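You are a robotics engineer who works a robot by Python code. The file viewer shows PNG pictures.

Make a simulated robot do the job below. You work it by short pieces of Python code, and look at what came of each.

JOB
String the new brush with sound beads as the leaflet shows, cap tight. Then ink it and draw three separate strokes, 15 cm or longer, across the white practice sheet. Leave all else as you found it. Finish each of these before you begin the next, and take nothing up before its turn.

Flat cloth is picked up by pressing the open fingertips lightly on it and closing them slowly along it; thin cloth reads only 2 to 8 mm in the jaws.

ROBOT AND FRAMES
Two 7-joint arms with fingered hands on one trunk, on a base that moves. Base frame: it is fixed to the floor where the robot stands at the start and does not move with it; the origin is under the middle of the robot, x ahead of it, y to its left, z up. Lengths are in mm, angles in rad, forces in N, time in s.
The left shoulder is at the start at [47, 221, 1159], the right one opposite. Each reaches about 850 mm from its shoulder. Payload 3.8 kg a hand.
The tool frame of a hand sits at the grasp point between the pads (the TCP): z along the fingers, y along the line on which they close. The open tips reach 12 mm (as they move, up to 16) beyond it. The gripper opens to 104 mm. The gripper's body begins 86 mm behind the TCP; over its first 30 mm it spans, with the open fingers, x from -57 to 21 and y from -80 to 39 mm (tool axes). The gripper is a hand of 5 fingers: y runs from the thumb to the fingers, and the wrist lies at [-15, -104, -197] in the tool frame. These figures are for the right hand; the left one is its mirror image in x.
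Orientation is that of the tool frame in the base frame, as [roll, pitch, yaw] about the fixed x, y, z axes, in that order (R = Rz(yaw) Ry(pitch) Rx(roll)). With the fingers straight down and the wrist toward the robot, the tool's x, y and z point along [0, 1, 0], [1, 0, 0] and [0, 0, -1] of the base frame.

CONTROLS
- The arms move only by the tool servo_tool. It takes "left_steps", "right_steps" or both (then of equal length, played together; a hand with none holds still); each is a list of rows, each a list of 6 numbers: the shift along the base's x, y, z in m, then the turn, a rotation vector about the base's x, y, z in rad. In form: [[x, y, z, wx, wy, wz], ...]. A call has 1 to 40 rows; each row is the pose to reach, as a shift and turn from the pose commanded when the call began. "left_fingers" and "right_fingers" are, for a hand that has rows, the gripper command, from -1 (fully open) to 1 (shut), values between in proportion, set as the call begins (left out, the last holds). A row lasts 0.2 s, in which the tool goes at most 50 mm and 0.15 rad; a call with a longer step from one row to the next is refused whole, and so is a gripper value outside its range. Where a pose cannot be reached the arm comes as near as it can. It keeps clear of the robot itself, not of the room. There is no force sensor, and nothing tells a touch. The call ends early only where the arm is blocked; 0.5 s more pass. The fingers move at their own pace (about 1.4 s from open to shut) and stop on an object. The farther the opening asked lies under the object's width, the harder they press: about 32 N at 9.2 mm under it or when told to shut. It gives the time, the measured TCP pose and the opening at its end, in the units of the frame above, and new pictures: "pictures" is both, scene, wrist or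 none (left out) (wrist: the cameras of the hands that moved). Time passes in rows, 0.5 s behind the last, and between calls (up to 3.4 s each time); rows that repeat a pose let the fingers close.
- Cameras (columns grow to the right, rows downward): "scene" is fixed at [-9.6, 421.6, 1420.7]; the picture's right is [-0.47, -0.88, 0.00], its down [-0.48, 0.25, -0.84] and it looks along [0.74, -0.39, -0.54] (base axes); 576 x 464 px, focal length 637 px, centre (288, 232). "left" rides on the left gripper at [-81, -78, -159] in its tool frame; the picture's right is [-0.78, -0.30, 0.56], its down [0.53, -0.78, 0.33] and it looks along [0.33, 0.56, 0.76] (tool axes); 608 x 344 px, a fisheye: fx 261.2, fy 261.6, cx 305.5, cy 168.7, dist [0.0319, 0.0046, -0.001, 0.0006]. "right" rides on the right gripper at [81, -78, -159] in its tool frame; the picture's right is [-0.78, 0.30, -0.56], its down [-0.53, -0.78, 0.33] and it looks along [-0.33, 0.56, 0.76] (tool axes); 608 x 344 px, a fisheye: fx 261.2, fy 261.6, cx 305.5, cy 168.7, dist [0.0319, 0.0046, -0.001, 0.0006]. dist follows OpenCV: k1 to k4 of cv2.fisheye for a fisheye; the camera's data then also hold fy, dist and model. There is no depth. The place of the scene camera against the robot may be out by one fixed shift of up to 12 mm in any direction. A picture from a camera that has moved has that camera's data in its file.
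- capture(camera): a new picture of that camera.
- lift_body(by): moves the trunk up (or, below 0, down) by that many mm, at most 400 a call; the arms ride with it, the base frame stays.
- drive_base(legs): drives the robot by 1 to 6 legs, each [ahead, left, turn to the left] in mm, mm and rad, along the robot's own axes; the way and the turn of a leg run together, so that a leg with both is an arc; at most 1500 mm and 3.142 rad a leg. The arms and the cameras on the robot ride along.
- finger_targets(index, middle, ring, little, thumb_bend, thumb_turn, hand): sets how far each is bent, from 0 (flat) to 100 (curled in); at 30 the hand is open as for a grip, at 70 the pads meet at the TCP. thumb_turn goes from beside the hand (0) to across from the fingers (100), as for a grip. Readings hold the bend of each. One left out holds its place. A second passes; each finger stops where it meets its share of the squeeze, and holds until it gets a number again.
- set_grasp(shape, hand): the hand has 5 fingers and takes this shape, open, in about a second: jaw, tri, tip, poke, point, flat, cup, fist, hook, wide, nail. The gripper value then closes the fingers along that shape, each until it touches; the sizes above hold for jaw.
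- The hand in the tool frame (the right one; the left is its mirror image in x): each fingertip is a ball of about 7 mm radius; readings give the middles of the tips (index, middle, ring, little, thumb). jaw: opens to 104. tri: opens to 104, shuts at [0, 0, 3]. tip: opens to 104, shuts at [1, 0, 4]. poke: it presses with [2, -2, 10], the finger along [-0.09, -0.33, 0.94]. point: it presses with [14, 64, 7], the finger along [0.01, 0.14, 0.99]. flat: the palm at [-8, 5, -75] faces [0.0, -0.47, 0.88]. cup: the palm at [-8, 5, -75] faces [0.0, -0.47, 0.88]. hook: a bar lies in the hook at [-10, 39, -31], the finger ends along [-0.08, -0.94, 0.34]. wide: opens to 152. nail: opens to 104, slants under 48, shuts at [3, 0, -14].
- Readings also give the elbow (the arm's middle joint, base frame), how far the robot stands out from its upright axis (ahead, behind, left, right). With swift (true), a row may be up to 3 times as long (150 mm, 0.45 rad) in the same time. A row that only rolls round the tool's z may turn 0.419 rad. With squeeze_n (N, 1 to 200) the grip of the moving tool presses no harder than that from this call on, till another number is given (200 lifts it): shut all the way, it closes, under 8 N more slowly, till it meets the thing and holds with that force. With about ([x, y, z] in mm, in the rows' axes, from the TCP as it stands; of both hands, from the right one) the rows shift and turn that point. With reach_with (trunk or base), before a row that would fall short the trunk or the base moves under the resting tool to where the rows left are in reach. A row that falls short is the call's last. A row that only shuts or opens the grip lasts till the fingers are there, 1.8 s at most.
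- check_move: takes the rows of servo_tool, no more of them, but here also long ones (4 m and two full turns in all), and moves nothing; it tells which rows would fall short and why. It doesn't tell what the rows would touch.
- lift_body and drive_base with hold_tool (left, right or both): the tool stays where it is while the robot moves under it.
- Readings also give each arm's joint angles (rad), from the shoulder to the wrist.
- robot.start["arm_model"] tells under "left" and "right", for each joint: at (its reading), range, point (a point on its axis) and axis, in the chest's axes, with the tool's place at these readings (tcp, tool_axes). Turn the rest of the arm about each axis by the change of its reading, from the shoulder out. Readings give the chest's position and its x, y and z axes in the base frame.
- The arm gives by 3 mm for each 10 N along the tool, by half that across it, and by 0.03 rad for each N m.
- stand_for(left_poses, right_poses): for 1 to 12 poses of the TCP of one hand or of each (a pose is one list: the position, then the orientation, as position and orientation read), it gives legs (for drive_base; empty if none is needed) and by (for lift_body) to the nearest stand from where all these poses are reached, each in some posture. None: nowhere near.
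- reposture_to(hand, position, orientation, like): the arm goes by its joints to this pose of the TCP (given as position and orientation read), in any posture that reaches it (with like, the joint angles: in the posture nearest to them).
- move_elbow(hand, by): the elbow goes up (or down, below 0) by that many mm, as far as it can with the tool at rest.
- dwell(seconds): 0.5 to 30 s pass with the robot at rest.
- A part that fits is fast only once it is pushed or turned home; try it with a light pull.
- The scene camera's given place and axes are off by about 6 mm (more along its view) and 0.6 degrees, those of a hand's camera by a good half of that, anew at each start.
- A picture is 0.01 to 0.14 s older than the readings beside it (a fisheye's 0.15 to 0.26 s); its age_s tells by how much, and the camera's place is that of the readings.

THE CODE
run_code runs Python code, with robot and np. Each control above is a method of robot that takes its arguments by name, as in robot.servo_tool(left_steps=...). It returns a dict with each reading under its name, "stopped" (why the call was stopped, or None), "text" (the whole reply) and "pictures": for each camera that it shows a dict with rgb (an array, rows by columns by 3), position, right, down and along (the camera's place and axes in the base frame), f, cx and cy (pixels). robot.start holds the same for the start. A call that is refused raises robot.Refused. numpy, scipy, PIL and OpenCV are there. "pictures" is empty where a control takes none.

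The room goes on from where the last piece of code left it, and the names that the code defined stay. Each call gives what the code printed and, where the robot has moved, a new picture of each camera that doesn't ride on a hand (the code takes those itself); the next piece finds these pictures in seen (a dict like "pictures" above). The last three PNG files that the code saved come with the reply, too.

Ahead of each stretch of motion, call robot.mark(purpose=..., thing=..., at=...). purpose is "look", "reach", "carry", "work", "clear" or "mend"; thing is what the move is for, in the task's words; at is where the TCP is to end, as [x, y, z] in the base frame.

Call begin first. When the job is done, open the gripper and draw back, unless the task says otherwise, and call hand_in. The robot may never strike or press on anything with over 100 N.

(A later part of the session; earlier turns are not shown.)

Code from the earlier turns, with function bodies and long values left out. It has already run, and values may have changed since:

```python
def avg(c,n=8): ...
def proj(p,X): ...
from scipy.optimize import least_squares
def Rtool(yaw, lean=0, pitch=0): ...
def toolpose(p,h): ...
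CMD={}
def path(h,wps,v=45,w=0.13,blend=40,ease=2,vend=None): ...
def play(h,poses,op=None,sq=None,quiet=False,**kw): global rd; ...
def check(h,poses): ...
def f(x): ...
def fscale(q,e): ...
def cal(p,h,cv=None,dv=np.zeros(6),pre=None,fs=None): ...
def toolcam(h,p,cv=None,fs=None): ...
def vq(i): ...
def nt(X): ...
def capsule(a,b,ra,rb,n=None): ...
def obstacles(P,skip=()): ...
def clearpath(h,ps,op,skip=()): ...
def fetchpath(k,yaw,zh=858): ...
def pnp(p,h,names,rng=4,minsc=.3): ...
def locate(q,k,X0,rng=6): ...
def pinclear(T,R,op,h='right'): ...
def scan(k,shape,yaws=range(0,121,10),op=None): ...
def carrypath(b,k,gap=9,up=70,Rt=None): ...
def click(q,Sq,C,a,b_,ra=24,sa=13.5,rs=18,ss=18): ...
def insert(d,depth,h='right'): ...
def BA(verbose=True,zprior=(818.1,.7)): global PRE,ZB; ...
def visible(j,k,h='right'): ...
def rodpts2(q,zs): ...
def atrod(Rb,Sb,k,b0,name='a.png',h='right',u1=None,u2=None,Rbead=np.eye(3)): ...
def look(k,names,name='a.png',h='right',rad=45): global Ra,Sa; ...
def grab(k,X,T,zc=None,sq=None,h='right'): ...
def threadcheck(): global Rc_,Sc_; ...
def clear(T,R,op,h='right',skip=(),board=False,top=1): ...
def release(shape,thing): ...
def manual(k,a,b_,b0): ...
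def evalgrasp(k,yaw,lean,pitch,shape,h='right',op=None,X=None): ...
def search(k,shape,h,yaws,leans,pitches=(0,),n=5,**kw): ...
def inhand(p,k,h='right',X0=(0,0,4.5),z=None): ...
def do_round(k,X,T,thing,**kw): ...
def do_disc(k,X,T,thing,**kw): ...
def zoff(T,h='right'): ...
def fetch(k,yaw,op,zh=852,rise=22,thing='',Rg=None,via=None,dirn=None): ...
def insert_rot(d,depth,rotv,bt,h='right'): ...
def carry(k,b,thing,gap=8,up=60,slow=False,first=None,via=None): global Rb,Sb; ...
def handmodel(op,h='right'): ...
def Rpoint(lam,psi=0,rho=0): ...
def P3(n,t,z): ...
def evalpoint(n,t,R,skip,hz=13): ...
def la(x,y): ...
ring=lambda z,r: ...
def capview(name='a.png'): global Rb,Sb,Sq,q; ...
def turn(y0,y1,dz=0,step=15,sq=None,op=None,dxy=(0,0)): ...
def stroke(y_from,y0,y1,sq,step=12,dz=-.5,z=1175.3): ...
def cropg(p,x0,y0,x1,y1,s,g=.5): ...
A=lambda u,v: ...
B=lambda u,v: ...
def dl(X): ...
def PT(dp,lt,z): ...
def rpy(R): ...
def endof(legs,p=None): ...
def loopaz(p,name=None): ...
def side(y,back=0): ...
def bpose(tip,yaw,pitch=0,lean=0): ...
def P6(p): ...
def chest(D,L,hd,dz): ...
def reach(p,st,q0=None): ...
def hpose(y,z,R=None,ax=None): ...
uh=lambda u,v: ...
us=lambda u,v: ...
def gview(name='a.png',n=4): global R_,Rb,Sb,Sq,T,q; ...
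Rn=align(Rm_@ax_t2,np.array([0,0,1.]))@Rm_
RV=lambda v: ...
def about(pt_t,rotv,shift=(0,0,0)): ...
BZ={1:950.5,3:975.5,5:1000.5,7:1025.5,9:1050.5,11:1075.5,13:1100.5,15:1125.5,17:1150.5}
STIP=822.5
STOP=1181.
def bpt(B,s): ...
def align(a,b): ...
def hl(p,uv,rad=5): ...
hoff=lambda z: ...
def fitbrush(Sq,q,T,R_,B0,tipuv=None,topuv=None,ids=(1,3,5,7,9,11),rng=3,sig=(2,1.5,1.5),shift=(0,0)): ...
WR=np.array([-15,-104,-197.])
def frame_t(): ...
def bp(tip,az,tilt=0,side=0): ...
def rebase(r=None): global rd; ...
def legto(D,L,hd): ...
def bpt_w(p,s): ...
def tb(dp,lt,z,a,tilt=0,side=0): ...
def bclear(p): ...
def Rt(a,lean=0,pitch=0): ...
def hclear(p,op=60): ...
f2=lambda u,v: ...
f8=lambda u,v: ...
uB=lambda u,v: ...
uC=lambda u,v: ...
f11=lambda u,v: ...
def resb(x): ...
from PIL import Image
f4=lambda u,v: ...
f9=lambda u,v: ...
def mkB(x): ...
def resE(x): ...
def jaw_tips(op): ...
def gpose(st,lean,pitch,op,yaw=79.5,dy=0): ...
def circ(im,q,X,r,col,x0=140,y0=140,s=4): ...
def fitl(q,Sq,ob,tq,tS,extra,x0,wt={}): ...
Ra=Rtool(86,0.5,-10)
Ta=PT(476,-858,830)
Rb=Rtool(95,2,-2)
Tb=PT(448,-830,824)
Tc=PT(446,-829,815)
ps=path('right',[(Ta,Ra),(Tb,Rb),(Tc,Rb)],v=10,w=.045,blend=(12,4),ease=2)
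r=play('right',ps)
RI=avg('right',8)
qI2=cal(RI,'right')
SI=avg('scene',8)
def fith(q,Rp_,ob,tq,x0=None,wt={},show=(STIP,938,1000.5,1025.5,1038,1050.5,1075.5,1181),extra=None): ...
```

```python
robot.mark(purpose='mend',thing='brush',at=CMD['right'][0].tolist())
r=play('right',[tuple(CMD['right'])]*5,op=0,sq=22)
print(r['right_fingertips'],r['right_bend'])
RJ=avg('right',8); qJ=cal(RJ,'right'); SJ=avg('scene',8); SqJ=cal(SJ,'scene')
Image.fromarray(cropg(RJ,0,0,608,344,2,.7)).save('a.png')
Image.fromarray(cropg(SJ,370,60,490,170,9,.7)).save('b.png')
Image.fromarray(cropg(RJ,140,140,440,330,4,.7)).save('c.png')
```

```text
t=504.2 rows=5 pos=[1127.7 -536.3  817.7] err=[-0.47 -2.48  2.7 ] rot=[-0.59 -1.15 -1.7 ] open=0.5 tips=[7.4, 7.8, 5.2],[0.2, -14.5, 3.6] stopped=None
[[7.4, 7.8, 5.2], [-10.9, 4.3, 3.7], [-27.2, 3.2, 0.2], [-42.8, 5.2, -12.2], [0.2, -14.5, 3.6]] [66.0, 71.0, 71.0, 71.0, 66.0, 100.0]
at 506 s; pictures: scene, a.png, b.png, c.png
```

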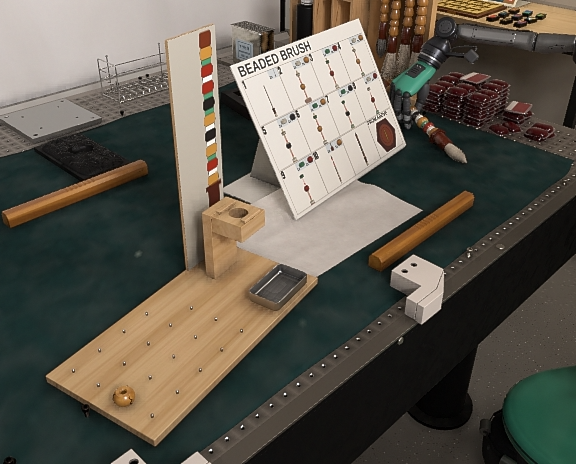

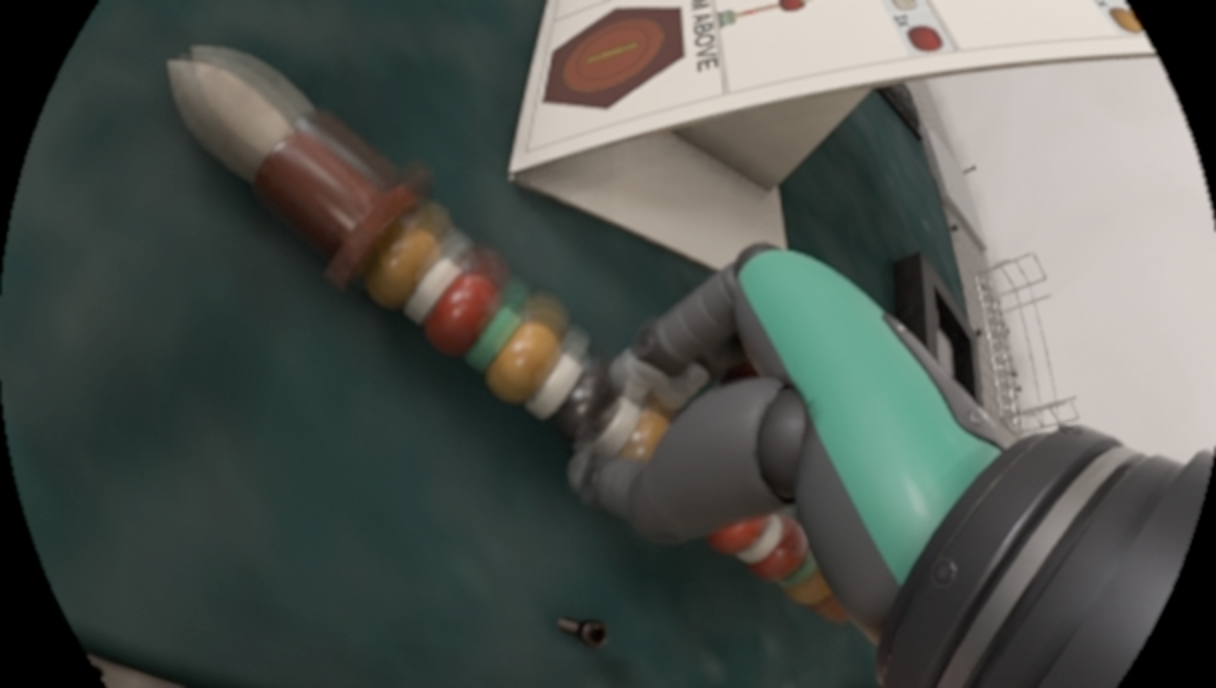

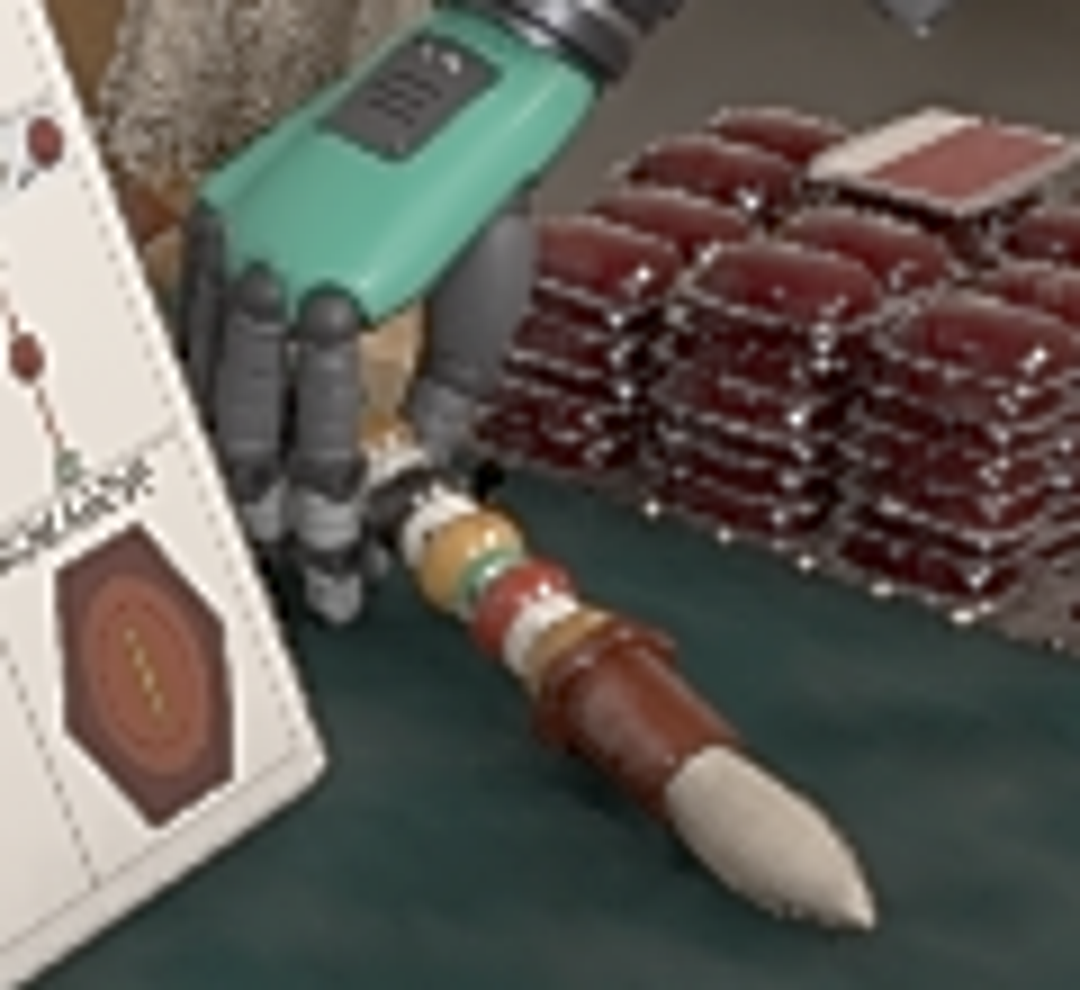

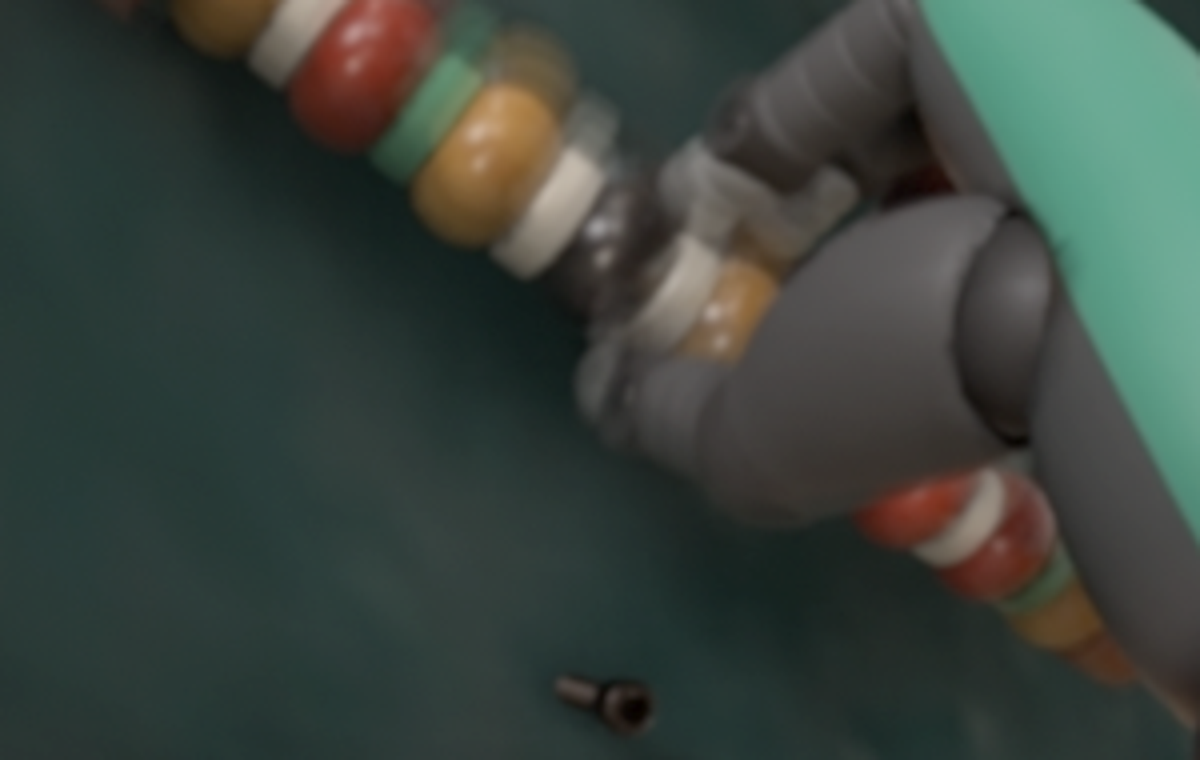

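```python
RJ=avg('right',8); qJ=cal(RJ,'right'); SJ=avg('scene',8); SqJ=cal(SJ,'scene')
Image.fromarray(cropg(RJ,0,0,608,344,2,.7)).save('a.png')
Image.fromarray(cropg(SJ,370,60,490,170,9,.7)).save('b.png')
Image.fromarray(cropg(RJ,140,140,440,330,4,.7)).save('c.png')
```

```text
at 507 s; pictures: a.png, b.png, c.png
```

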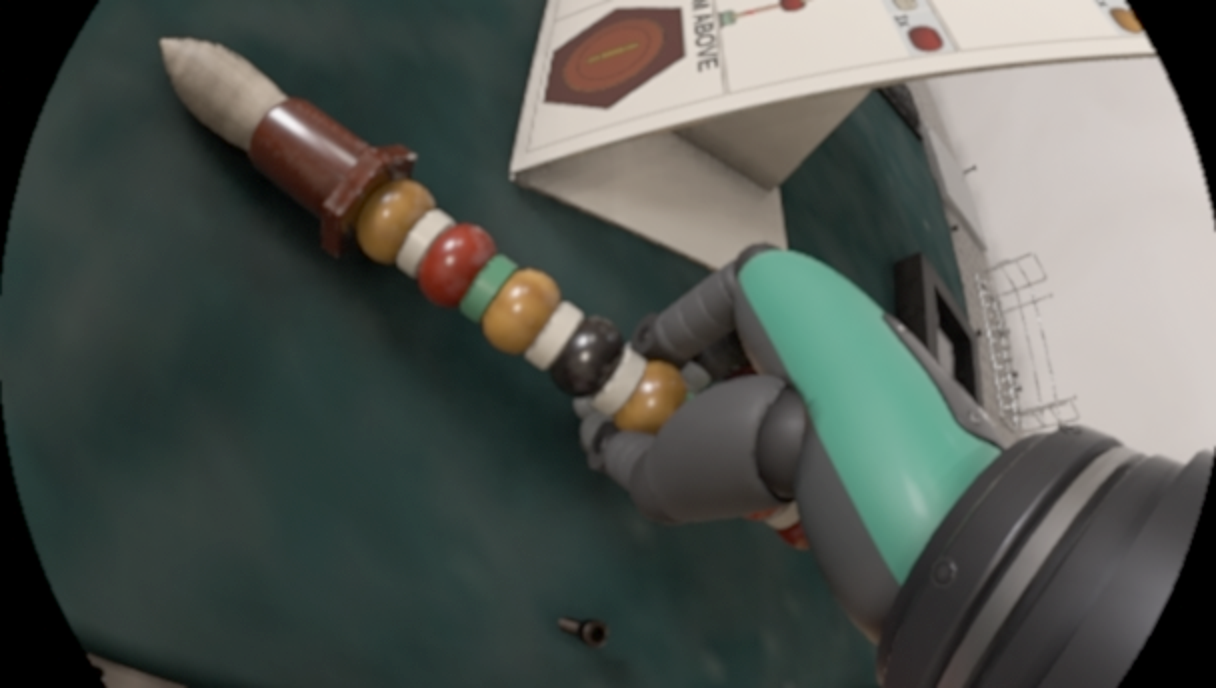

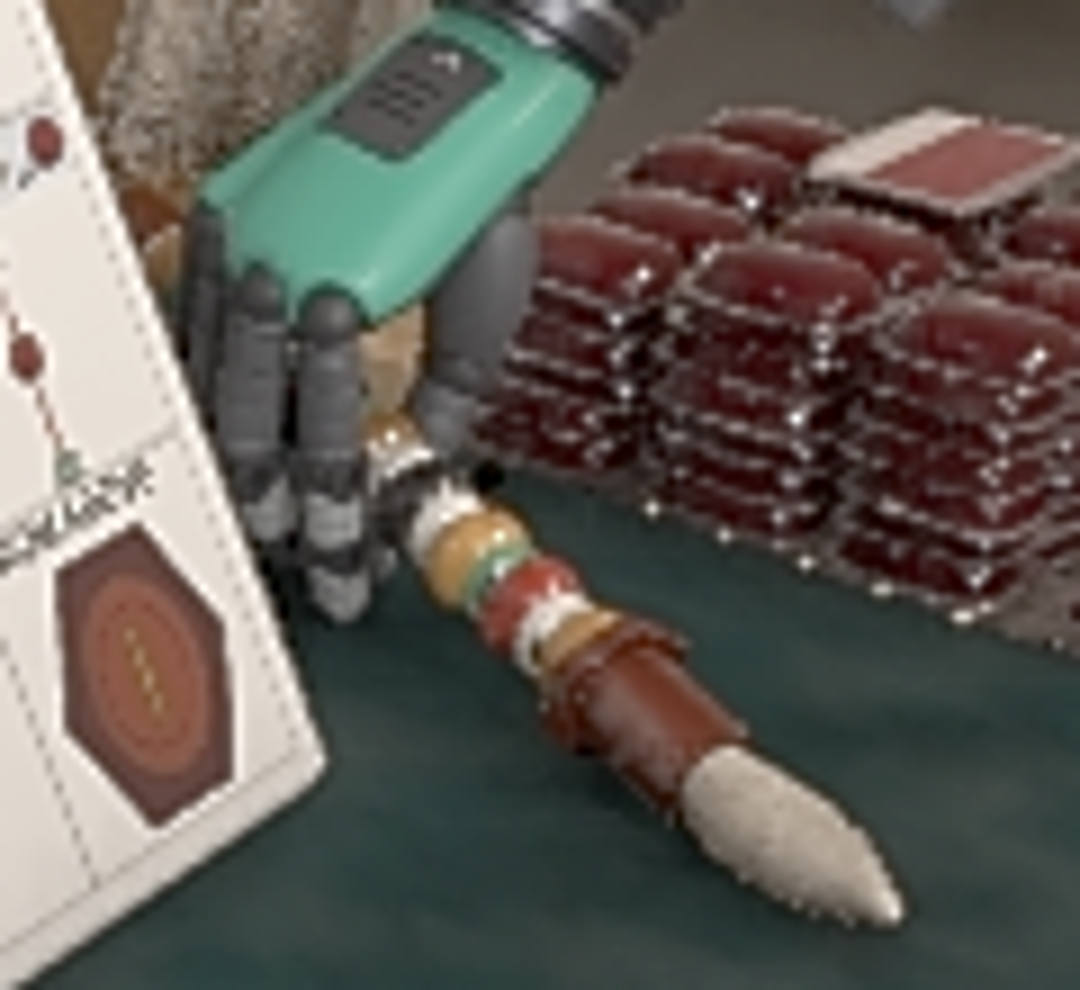

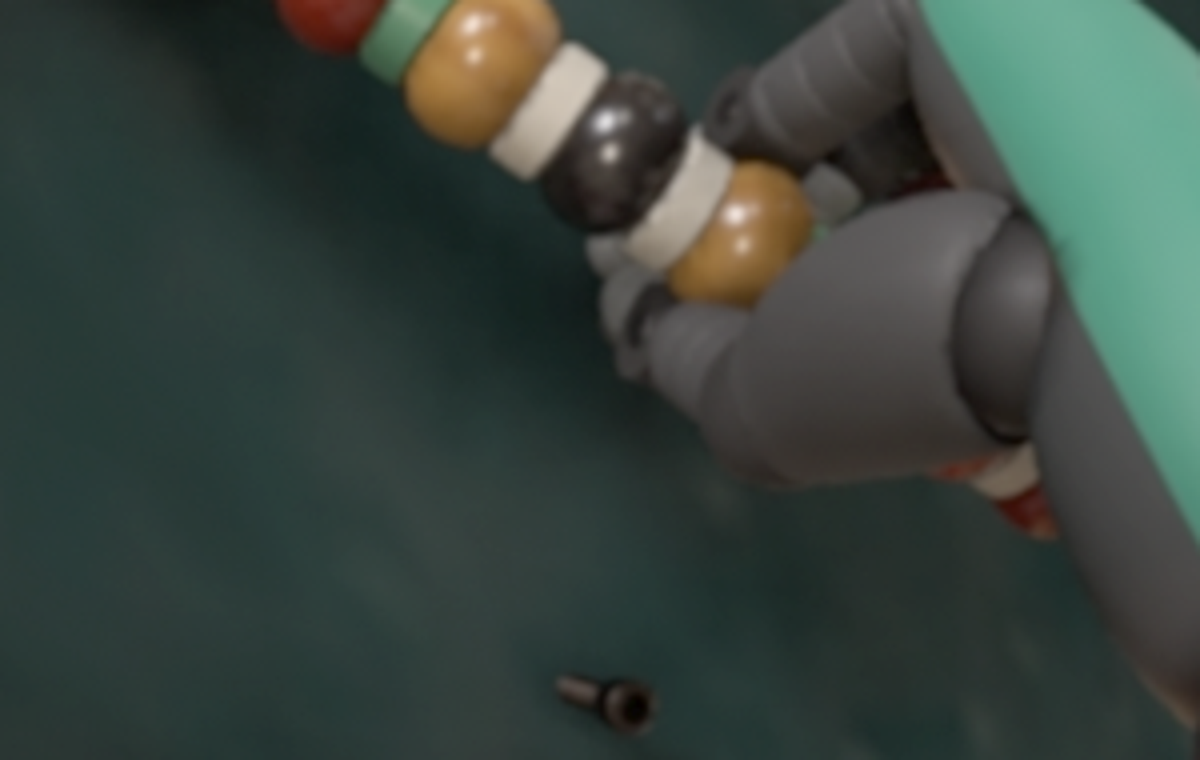

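```python
r=robot.dwell(seconds=.5); rd=r
print(r['right_position'],r['right_opening'],r['right_fingertips'],r['right_bend'])
BT,BW=fith(qJ,RJ,{1:f2(394,221),3:f2(457,264),5:f4(483,65),7:f4(613,152),9:f4(740,237),15:f4(1045,480)},f2(162,40),wt={9:1,15:3},extra=[(SqJ,STIP,f9(903,922),1.5),(SqJ,1000.5,f9(478,558),1)])
RK=avg('right',4); print(np.abs(RK['rgb'].astype(int)-RJ['rgb']).mean(),np.abs(RK['rgb'].astype(int)-RJ['rgb']).max())
```

```text
[1127.6, -536.6, 817.7] 0.0 [[5.4, 11.1, 5.6], [-11.5, 1.4, 1.9], [-27.1, -0.5, -0.4], [-43.4, 2.9, -12.4], [2.9, -1.4, 1.0]] [63.0, 72.0, 72.0, 72.0, 73.0, 100.0]
[ 16.95   6.16 -27.72  -0.12  -0.14] [ 0.9 -1.1 -0.1  0.7  0.2 -1.4 -0.2  0.7 -0.8  0.8  0.2 -2.2 -0.6  1.8  1.1  0.5  1.  -0.5]
822.5 tool [228.99  31.82   0.93] table [ 223.73 -754.76  809.19]
938 tool [115.35  18.07 -14.43] table [ 332.18 -789.56  828.35]
1000.5 tool [ 53.85  10.62 -22.73] table [ 390.86 -808.4   838.72]
1025.5 tool [ 29.25   7.65 -26.06] table [ 414.34 -815.93  842.87]
1038 tool [ 16.95   6.16 -27.72] table [ 426.08 -819.7   844.94]
1050.5 tool [  4.65   4.67 -29.38] table [ 437.81 -823.46  847.02]
1075.5 tool [-19.94   1.69 -32.7 ] table [ 461.29 -831.    851.16]
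1181 tool [-123.75  -10.87  -46.72] table [ 560.35 -862.79  868.67]
1.2152533404732762 60
at 507 s; pictures: scene
```

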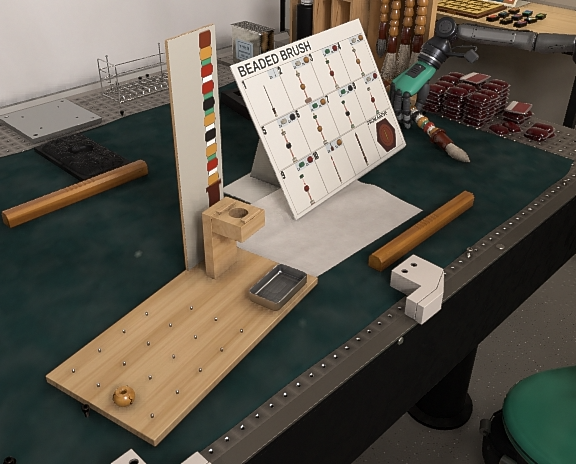

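```python
T,R=CMD['right']
robot.mark(purpose='mend',thing='brush',at=(T+[0,0,10]).tolist())
r=play('right',[(T+[0,0,z],R) for z in (3,7,10,10,10,10,10,10)],op=0,sq=40)
print(r['right_fingertips'],r['right_bend'])
```

```text
t=509.6 rows=8 pos=[1128.5 -534.6  827.5] err=[ 0.33 -0.78  2.5 ] rot=[-3.75  0.58  1.2 ] open=0.0 tips=[7.1, 11.9, 6.9],[3.7, 0.4, 0.2] stopped=None
[[7.1, 11.9, 6.9], [-10.0, -1.5, -0.3], [-27.1, -0.5, -0.4], [-42.5, 1.6, -11.9], [3.7, 0.4, 0.2]] [61.0, 73.0, 72.0, 72.0, 73.0, 100.0]
at 510 s; pictures: scene
```

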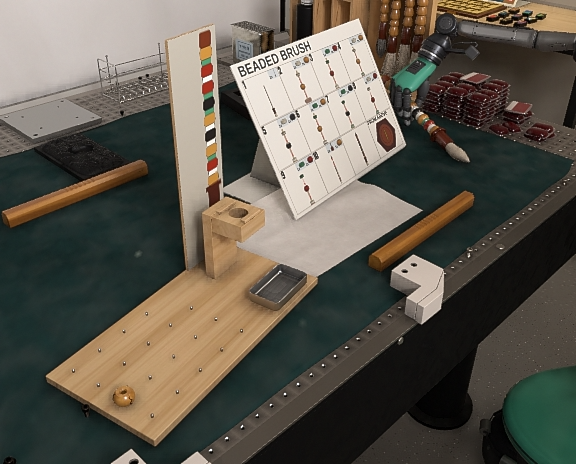

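```python
def look(tag=None,crop=(370,60,490,170,9)):
    global Rn,qn,Sn,Sqn
    for i in range(6): robot.capture(camera='right')
    Rn=avg('right',6); qn=cal(Rn,'right'); Sn=avg('scene',6); Sqn=cal(Sn,'scene')
    Image.fromarray(cropg(Rn,0,0,608,344,2,.7)).save('a.png')
    Image.fromarray(cropg(Sn,*crop,.7)).save('b.png')
    Image.fromarray(cropg(Rn,140,140,440,330,4,.7)).save('c.png')
look()
```

```text
at 510 s; pictures: a.png, b.png, c.png
```

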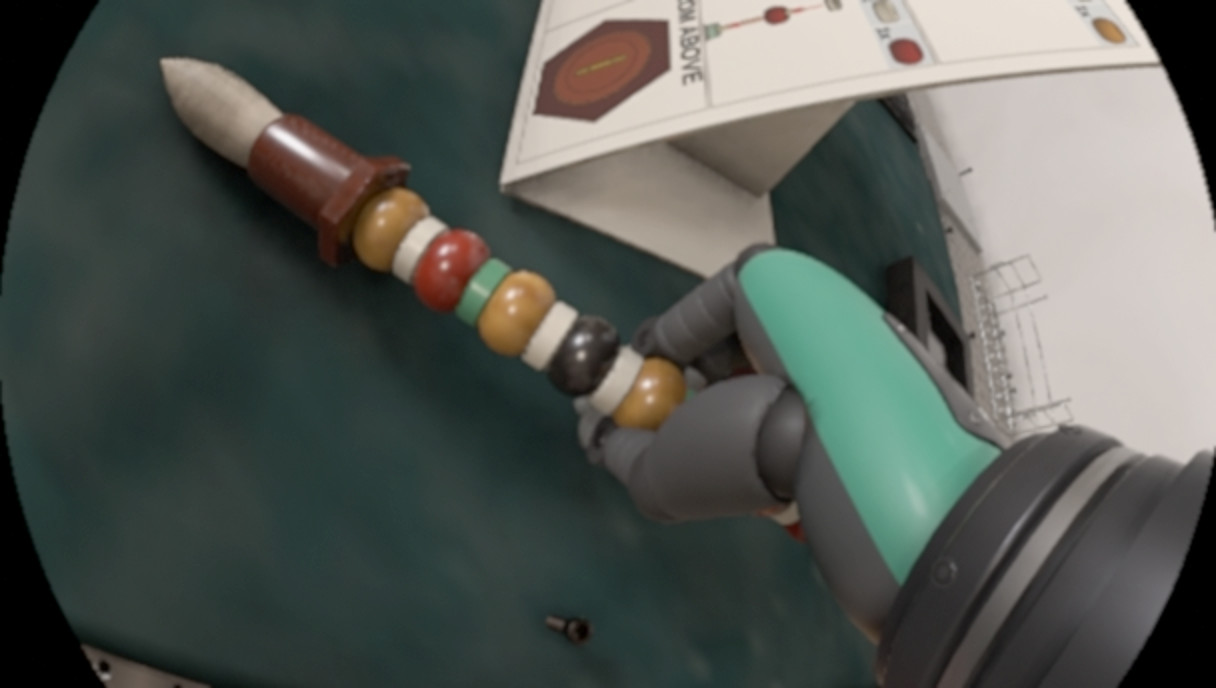

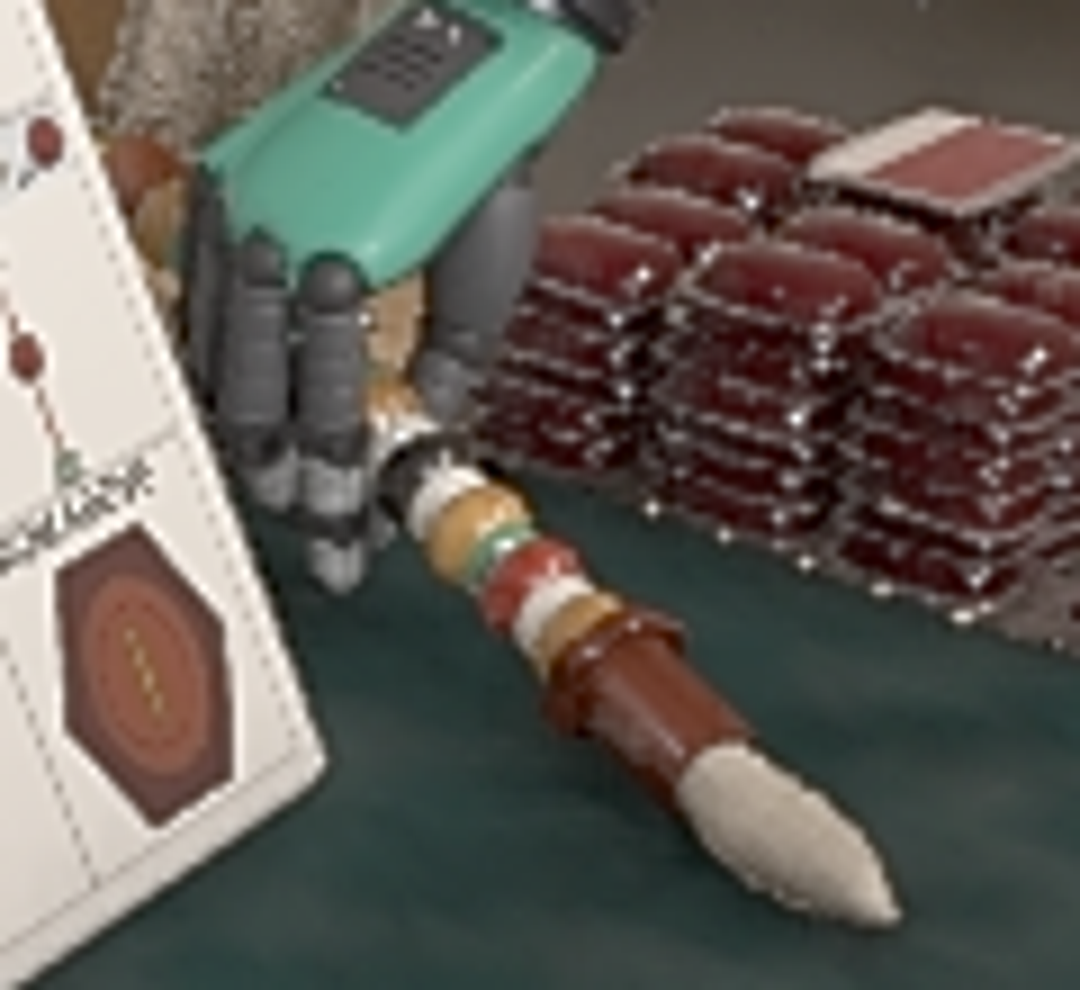

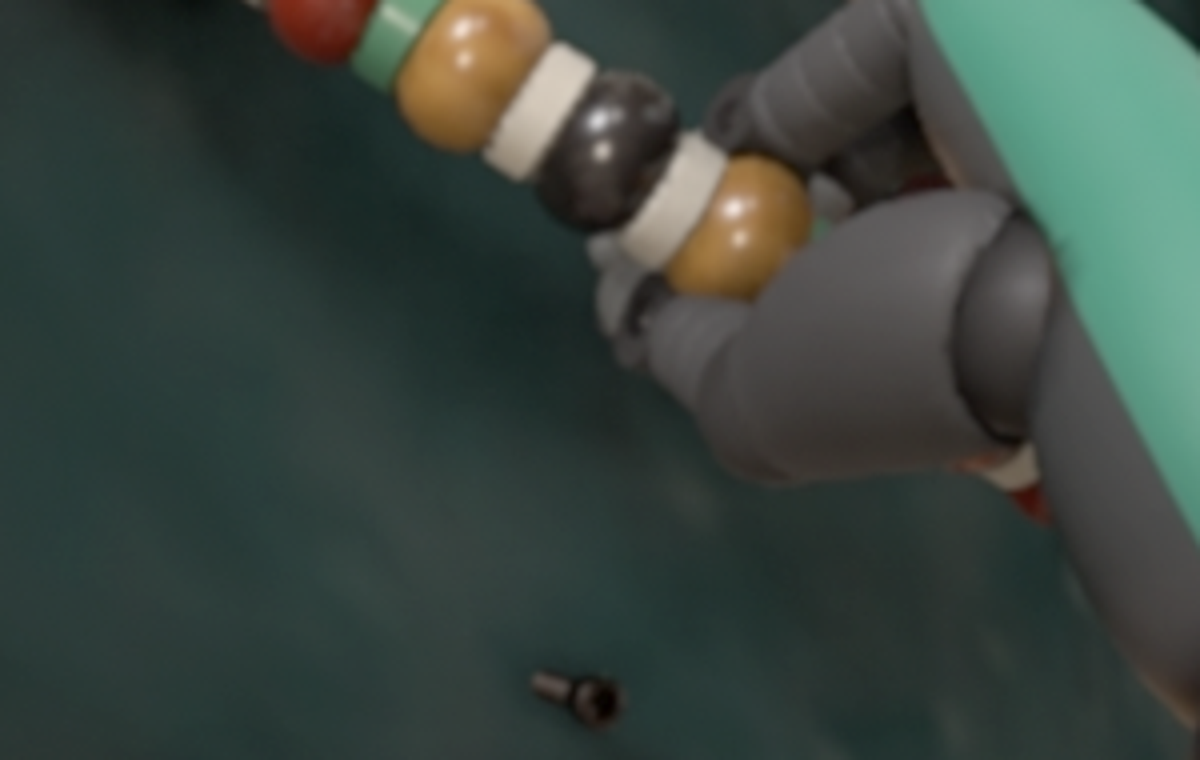

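```python
robot.mark(purpose='mend',thing='brush',at=CMD['right'][0].tolist())
r=robot.finger_targets(middle=100,ring=100,little=100,hand='right'); rd=r
print(r['clock'],r['right_position'],r['right_opening'],r['right_fingertips'],r['right_bend'],r['stopped'])
```

```text
511.2 [1128.3, -533.5, 826.0] 29.6 [[4.2, -14.6, -4.6], [-6.2, -20.3, -21.8], [-23.0, -24.7, -26.4], [-34.7, -19.1, -30.8], [-0.3, 27.6, -16.4]] [76.0, 83.0, 84.0, 83.0, 87.0, 100.0] None
at 511 s; pictures: scene
```

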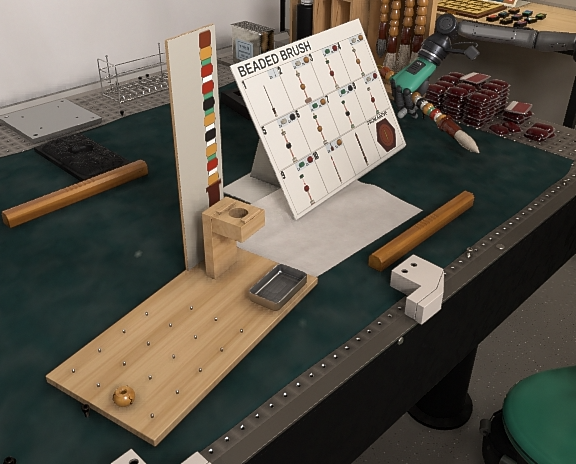

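```python
look()
```

```text
at 514 s; pictures: a.png, b.png, c.png
```

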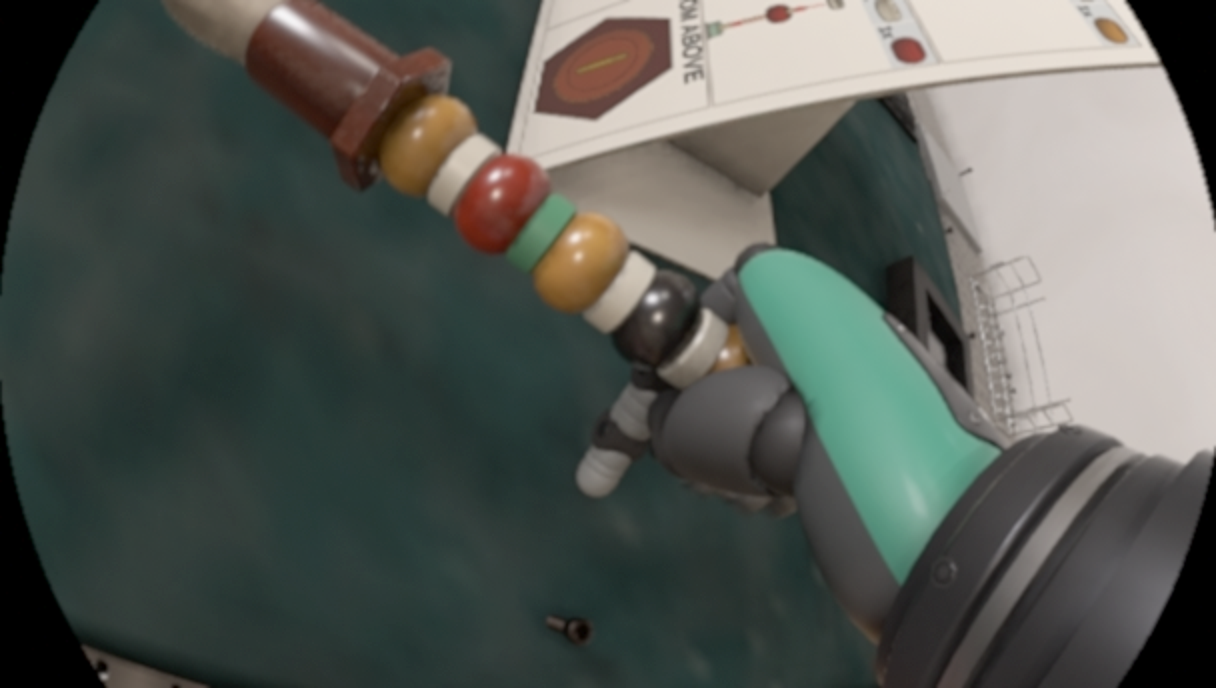

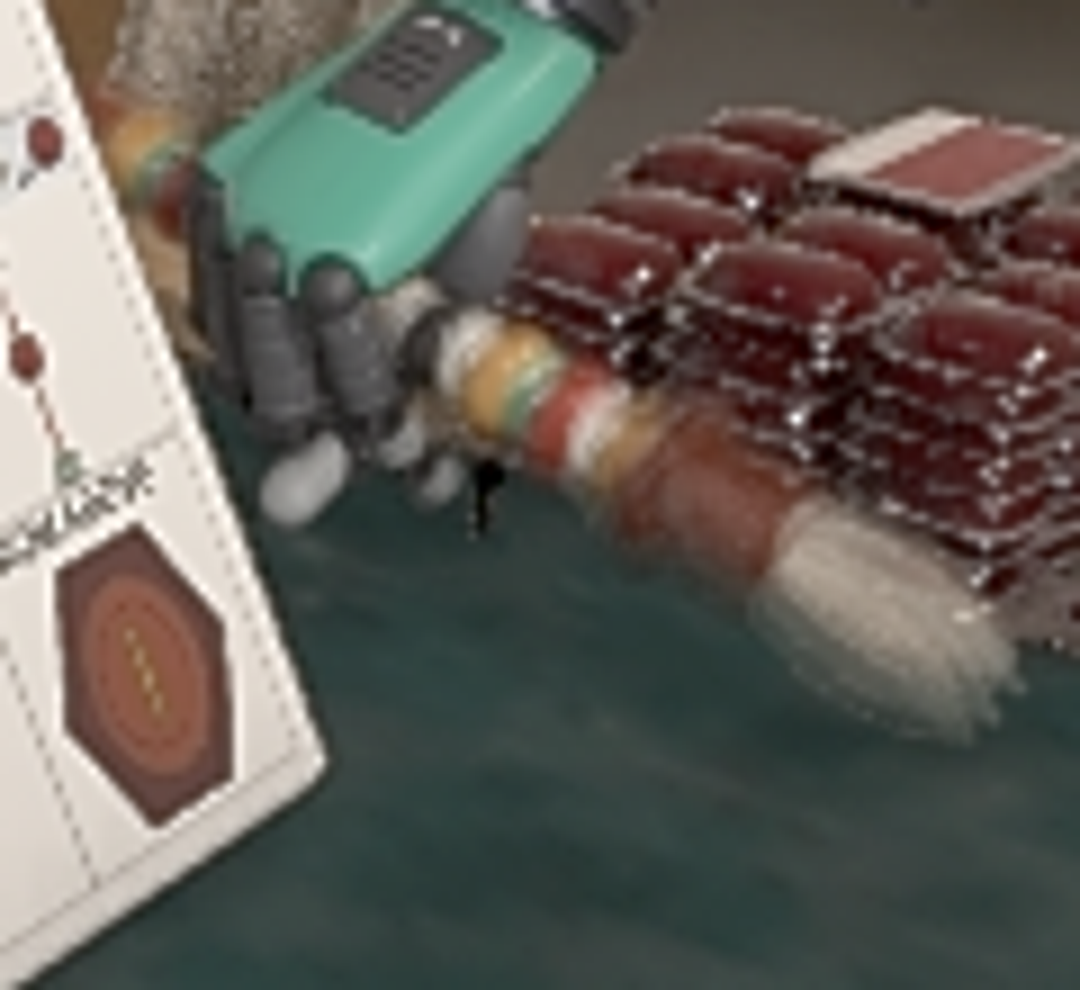

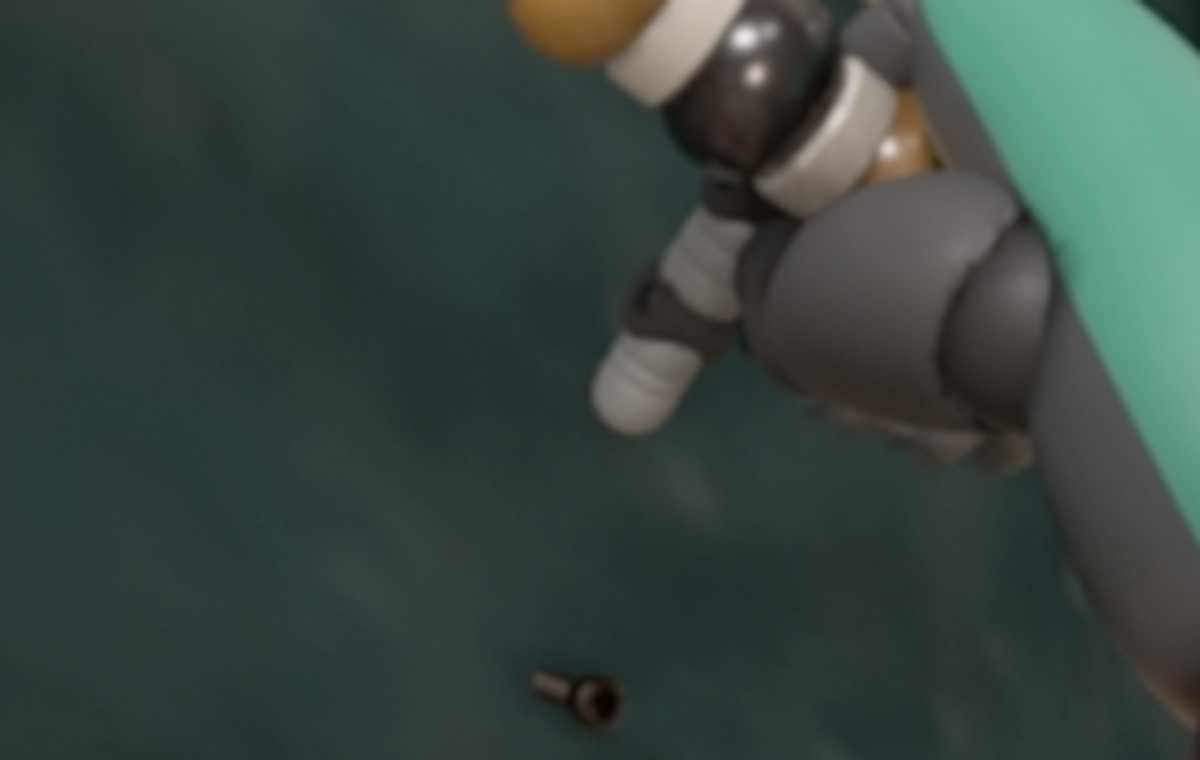

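```python
r=robot.dwell(seconds=1); rd=r
print(r['clock'],r['right_position'],r['right_opening'],r['right_fingertips'],r['right_bend'])
look(crop=(360,50,500,170,8))
```

```text
518.6 [1128.4, -533.4, 825.8] 27.5 [[8.0, -26.4, -12.7], [-16.4, -7.4, -62.2], [-30.6, -13.2, -63.3], [-40.3, -14.3, -63.7], [-8.6, 12.8, -8.0]] [81.0, 100.0, 99.0, 98.0, 84.0, 100.0]
at 519 s; pictures: scene, a.png, b.png, c.png
```

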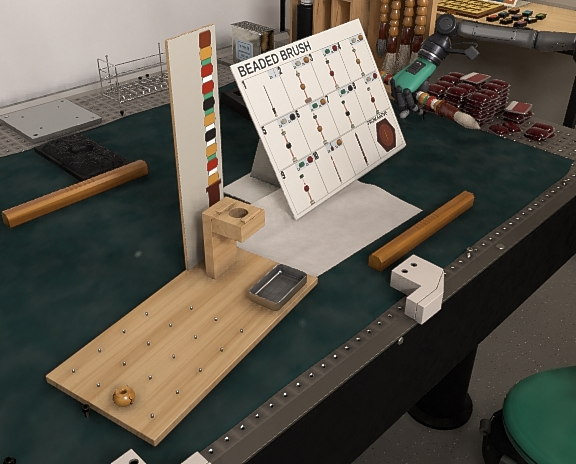

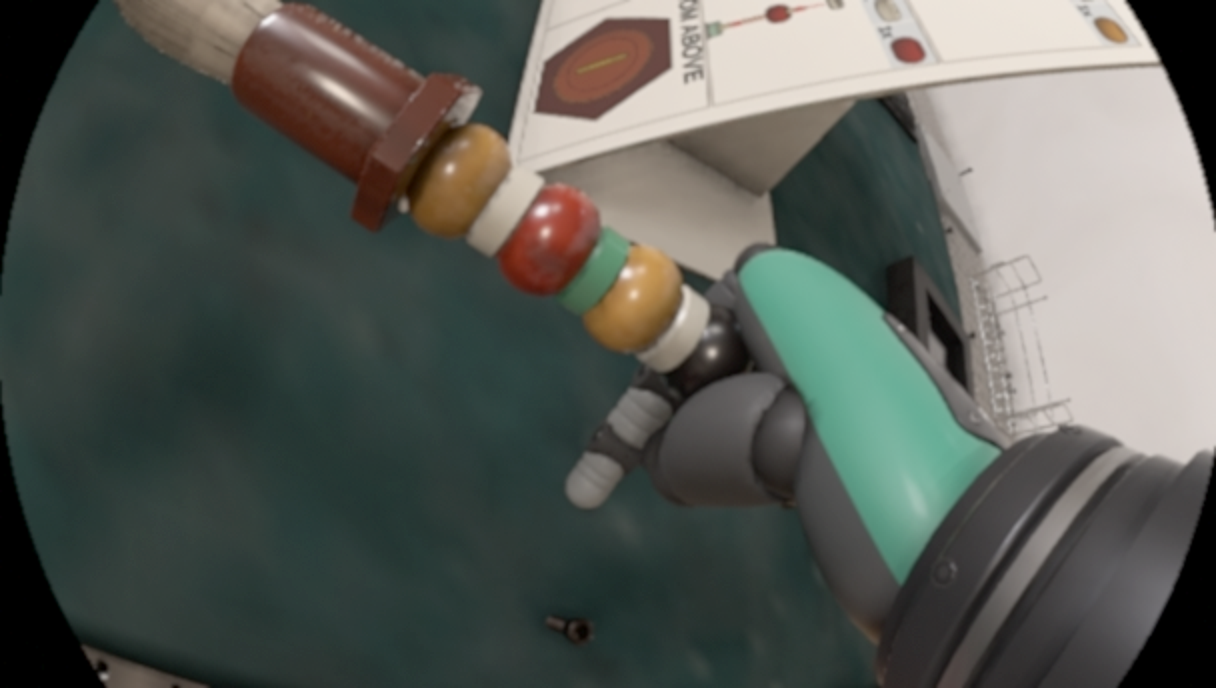

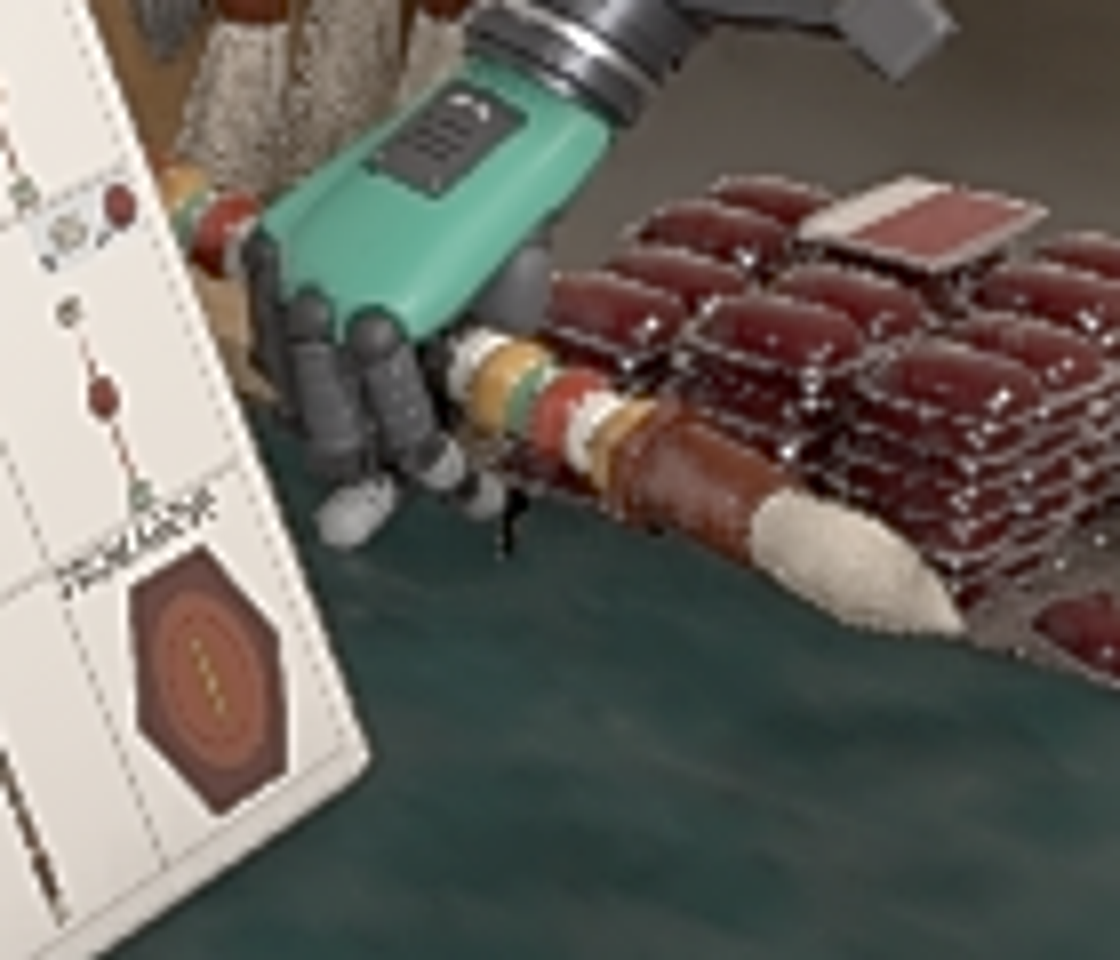

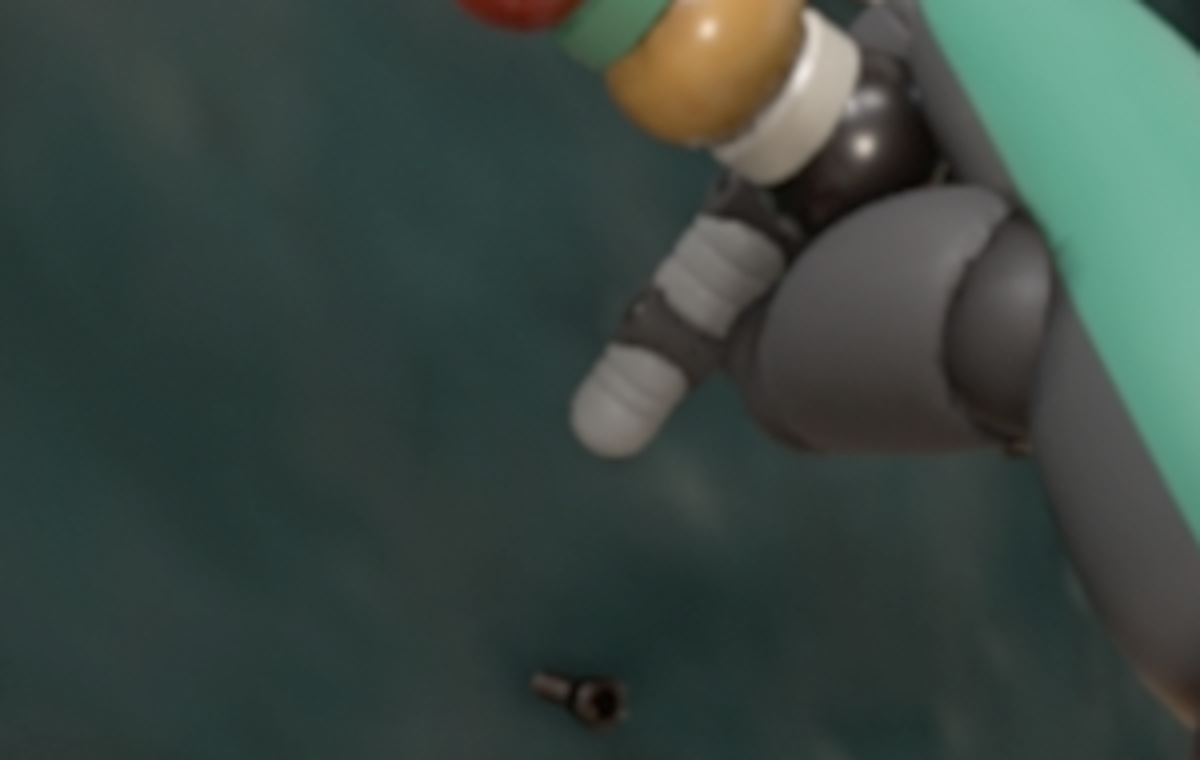

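```python
f8b=lambda u,v:(360+u/8-.44,50+v/8-.44)
BT,BW=fith(qn,Rn,{1:f2(460,181),3:f2(549,240),5:f2(632,298),7:f2(712,352)},None,x0=np.r_[0,10,-55,0,0.],wt={7:1.5},extra=[(Sqn,STIP,f8b(962,632),1),(Sqn,1000.5,f8b(512,385),1),(Sqn,975.5,f8b(570,412),1),(Sqn,1125.5,f8b(228,235),1)],show=(STIP,938,1000.5,1025.5,1038,1050.5,1075.5,1100.5,1181))
```

```text
[  2.39   3.12 -68.29  -0.    -0.04] [ 0.3 -0.3 -0.2  0.4  0.3  0.  -1.9 -0.6  1.2  0.3  0.  -0.1  0.3  0.6  0.3 -0.5]
822.5 tool [217.74   3.48 -60.26] table [ 230.25 -781.72  877.97]
938 tool [102.32   3.29 -64.56] table [ 343.27 -804.05  886.15]
1000.5 tool [ 39.87   3.19 -66.89] table [ 404.43 -816.14  890.57]
1025.5 tool [ 14.88   3.14 -67.82] table [ 428.9  -820.98  892.34]
1038 tool [  2.39   3.12 -68.29] table [ 441.13 -823.39  893.23]
1050.5 tool [-10.1    3.1  -68.75] table [ 453.36 -825.81  894.11]
1075.5 tool [-35.08   3.06 -69.69] table [ 477.83 -830.65  895.88]
1100.5 tool [-60.06   3.02 -70.62] table [ 502.29 -835.48  897.65]
1181 tool [-140.51    2.88  -73.62] table [ 581.06 -851.05  903.35]
at 519 s; pictures: none, as the robot has not moved
```

```python
robot.mark(purpose='mend',thing='brush',at=CMD['right'][0].tolist())
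r=robot.finger_targets(thumb_bend=100,hand='right'); rd=r
print(r['clock'],r['right_position'],r['right_opening'],r['right_fingertips'],r['right_bend'],r['stopped'])
r=robot.dwell(seconds=1); rd=r
print(r['clock'],r['right_position'],r['right_opening'],r['right_fingertips'],r['right_bend'])
look(crop=(360,50,500,170,8))
```

```text
520.4 [1128.4, -533.5, 825.7] 23.3 [[3.8, -25.4, -13.0], [-13.1, -6.5, -60.0], [-26.2, -12.1, -59.6], [-39.0, -14.3, -62.0], [-9.2, 10.2, -9.9]] [81.0, 99.0, 98.0, 97.0, 76.0, 100.0] None
521.4 [1128.4, -533.5, 825.7] 20.4 [[3.2, -23.5, -9.9], [-13.1, -4.9, -58.0], [-24.7, -11.8, -58.6], [-38.1, -14.5, -61.7], [-9.4, 10.3, -10.0]] [80.0, 98.0, 98.0, 97.0, 76.0, 100.0]
at 521 s; pictures: scene, a.png, b.png, c.png
```

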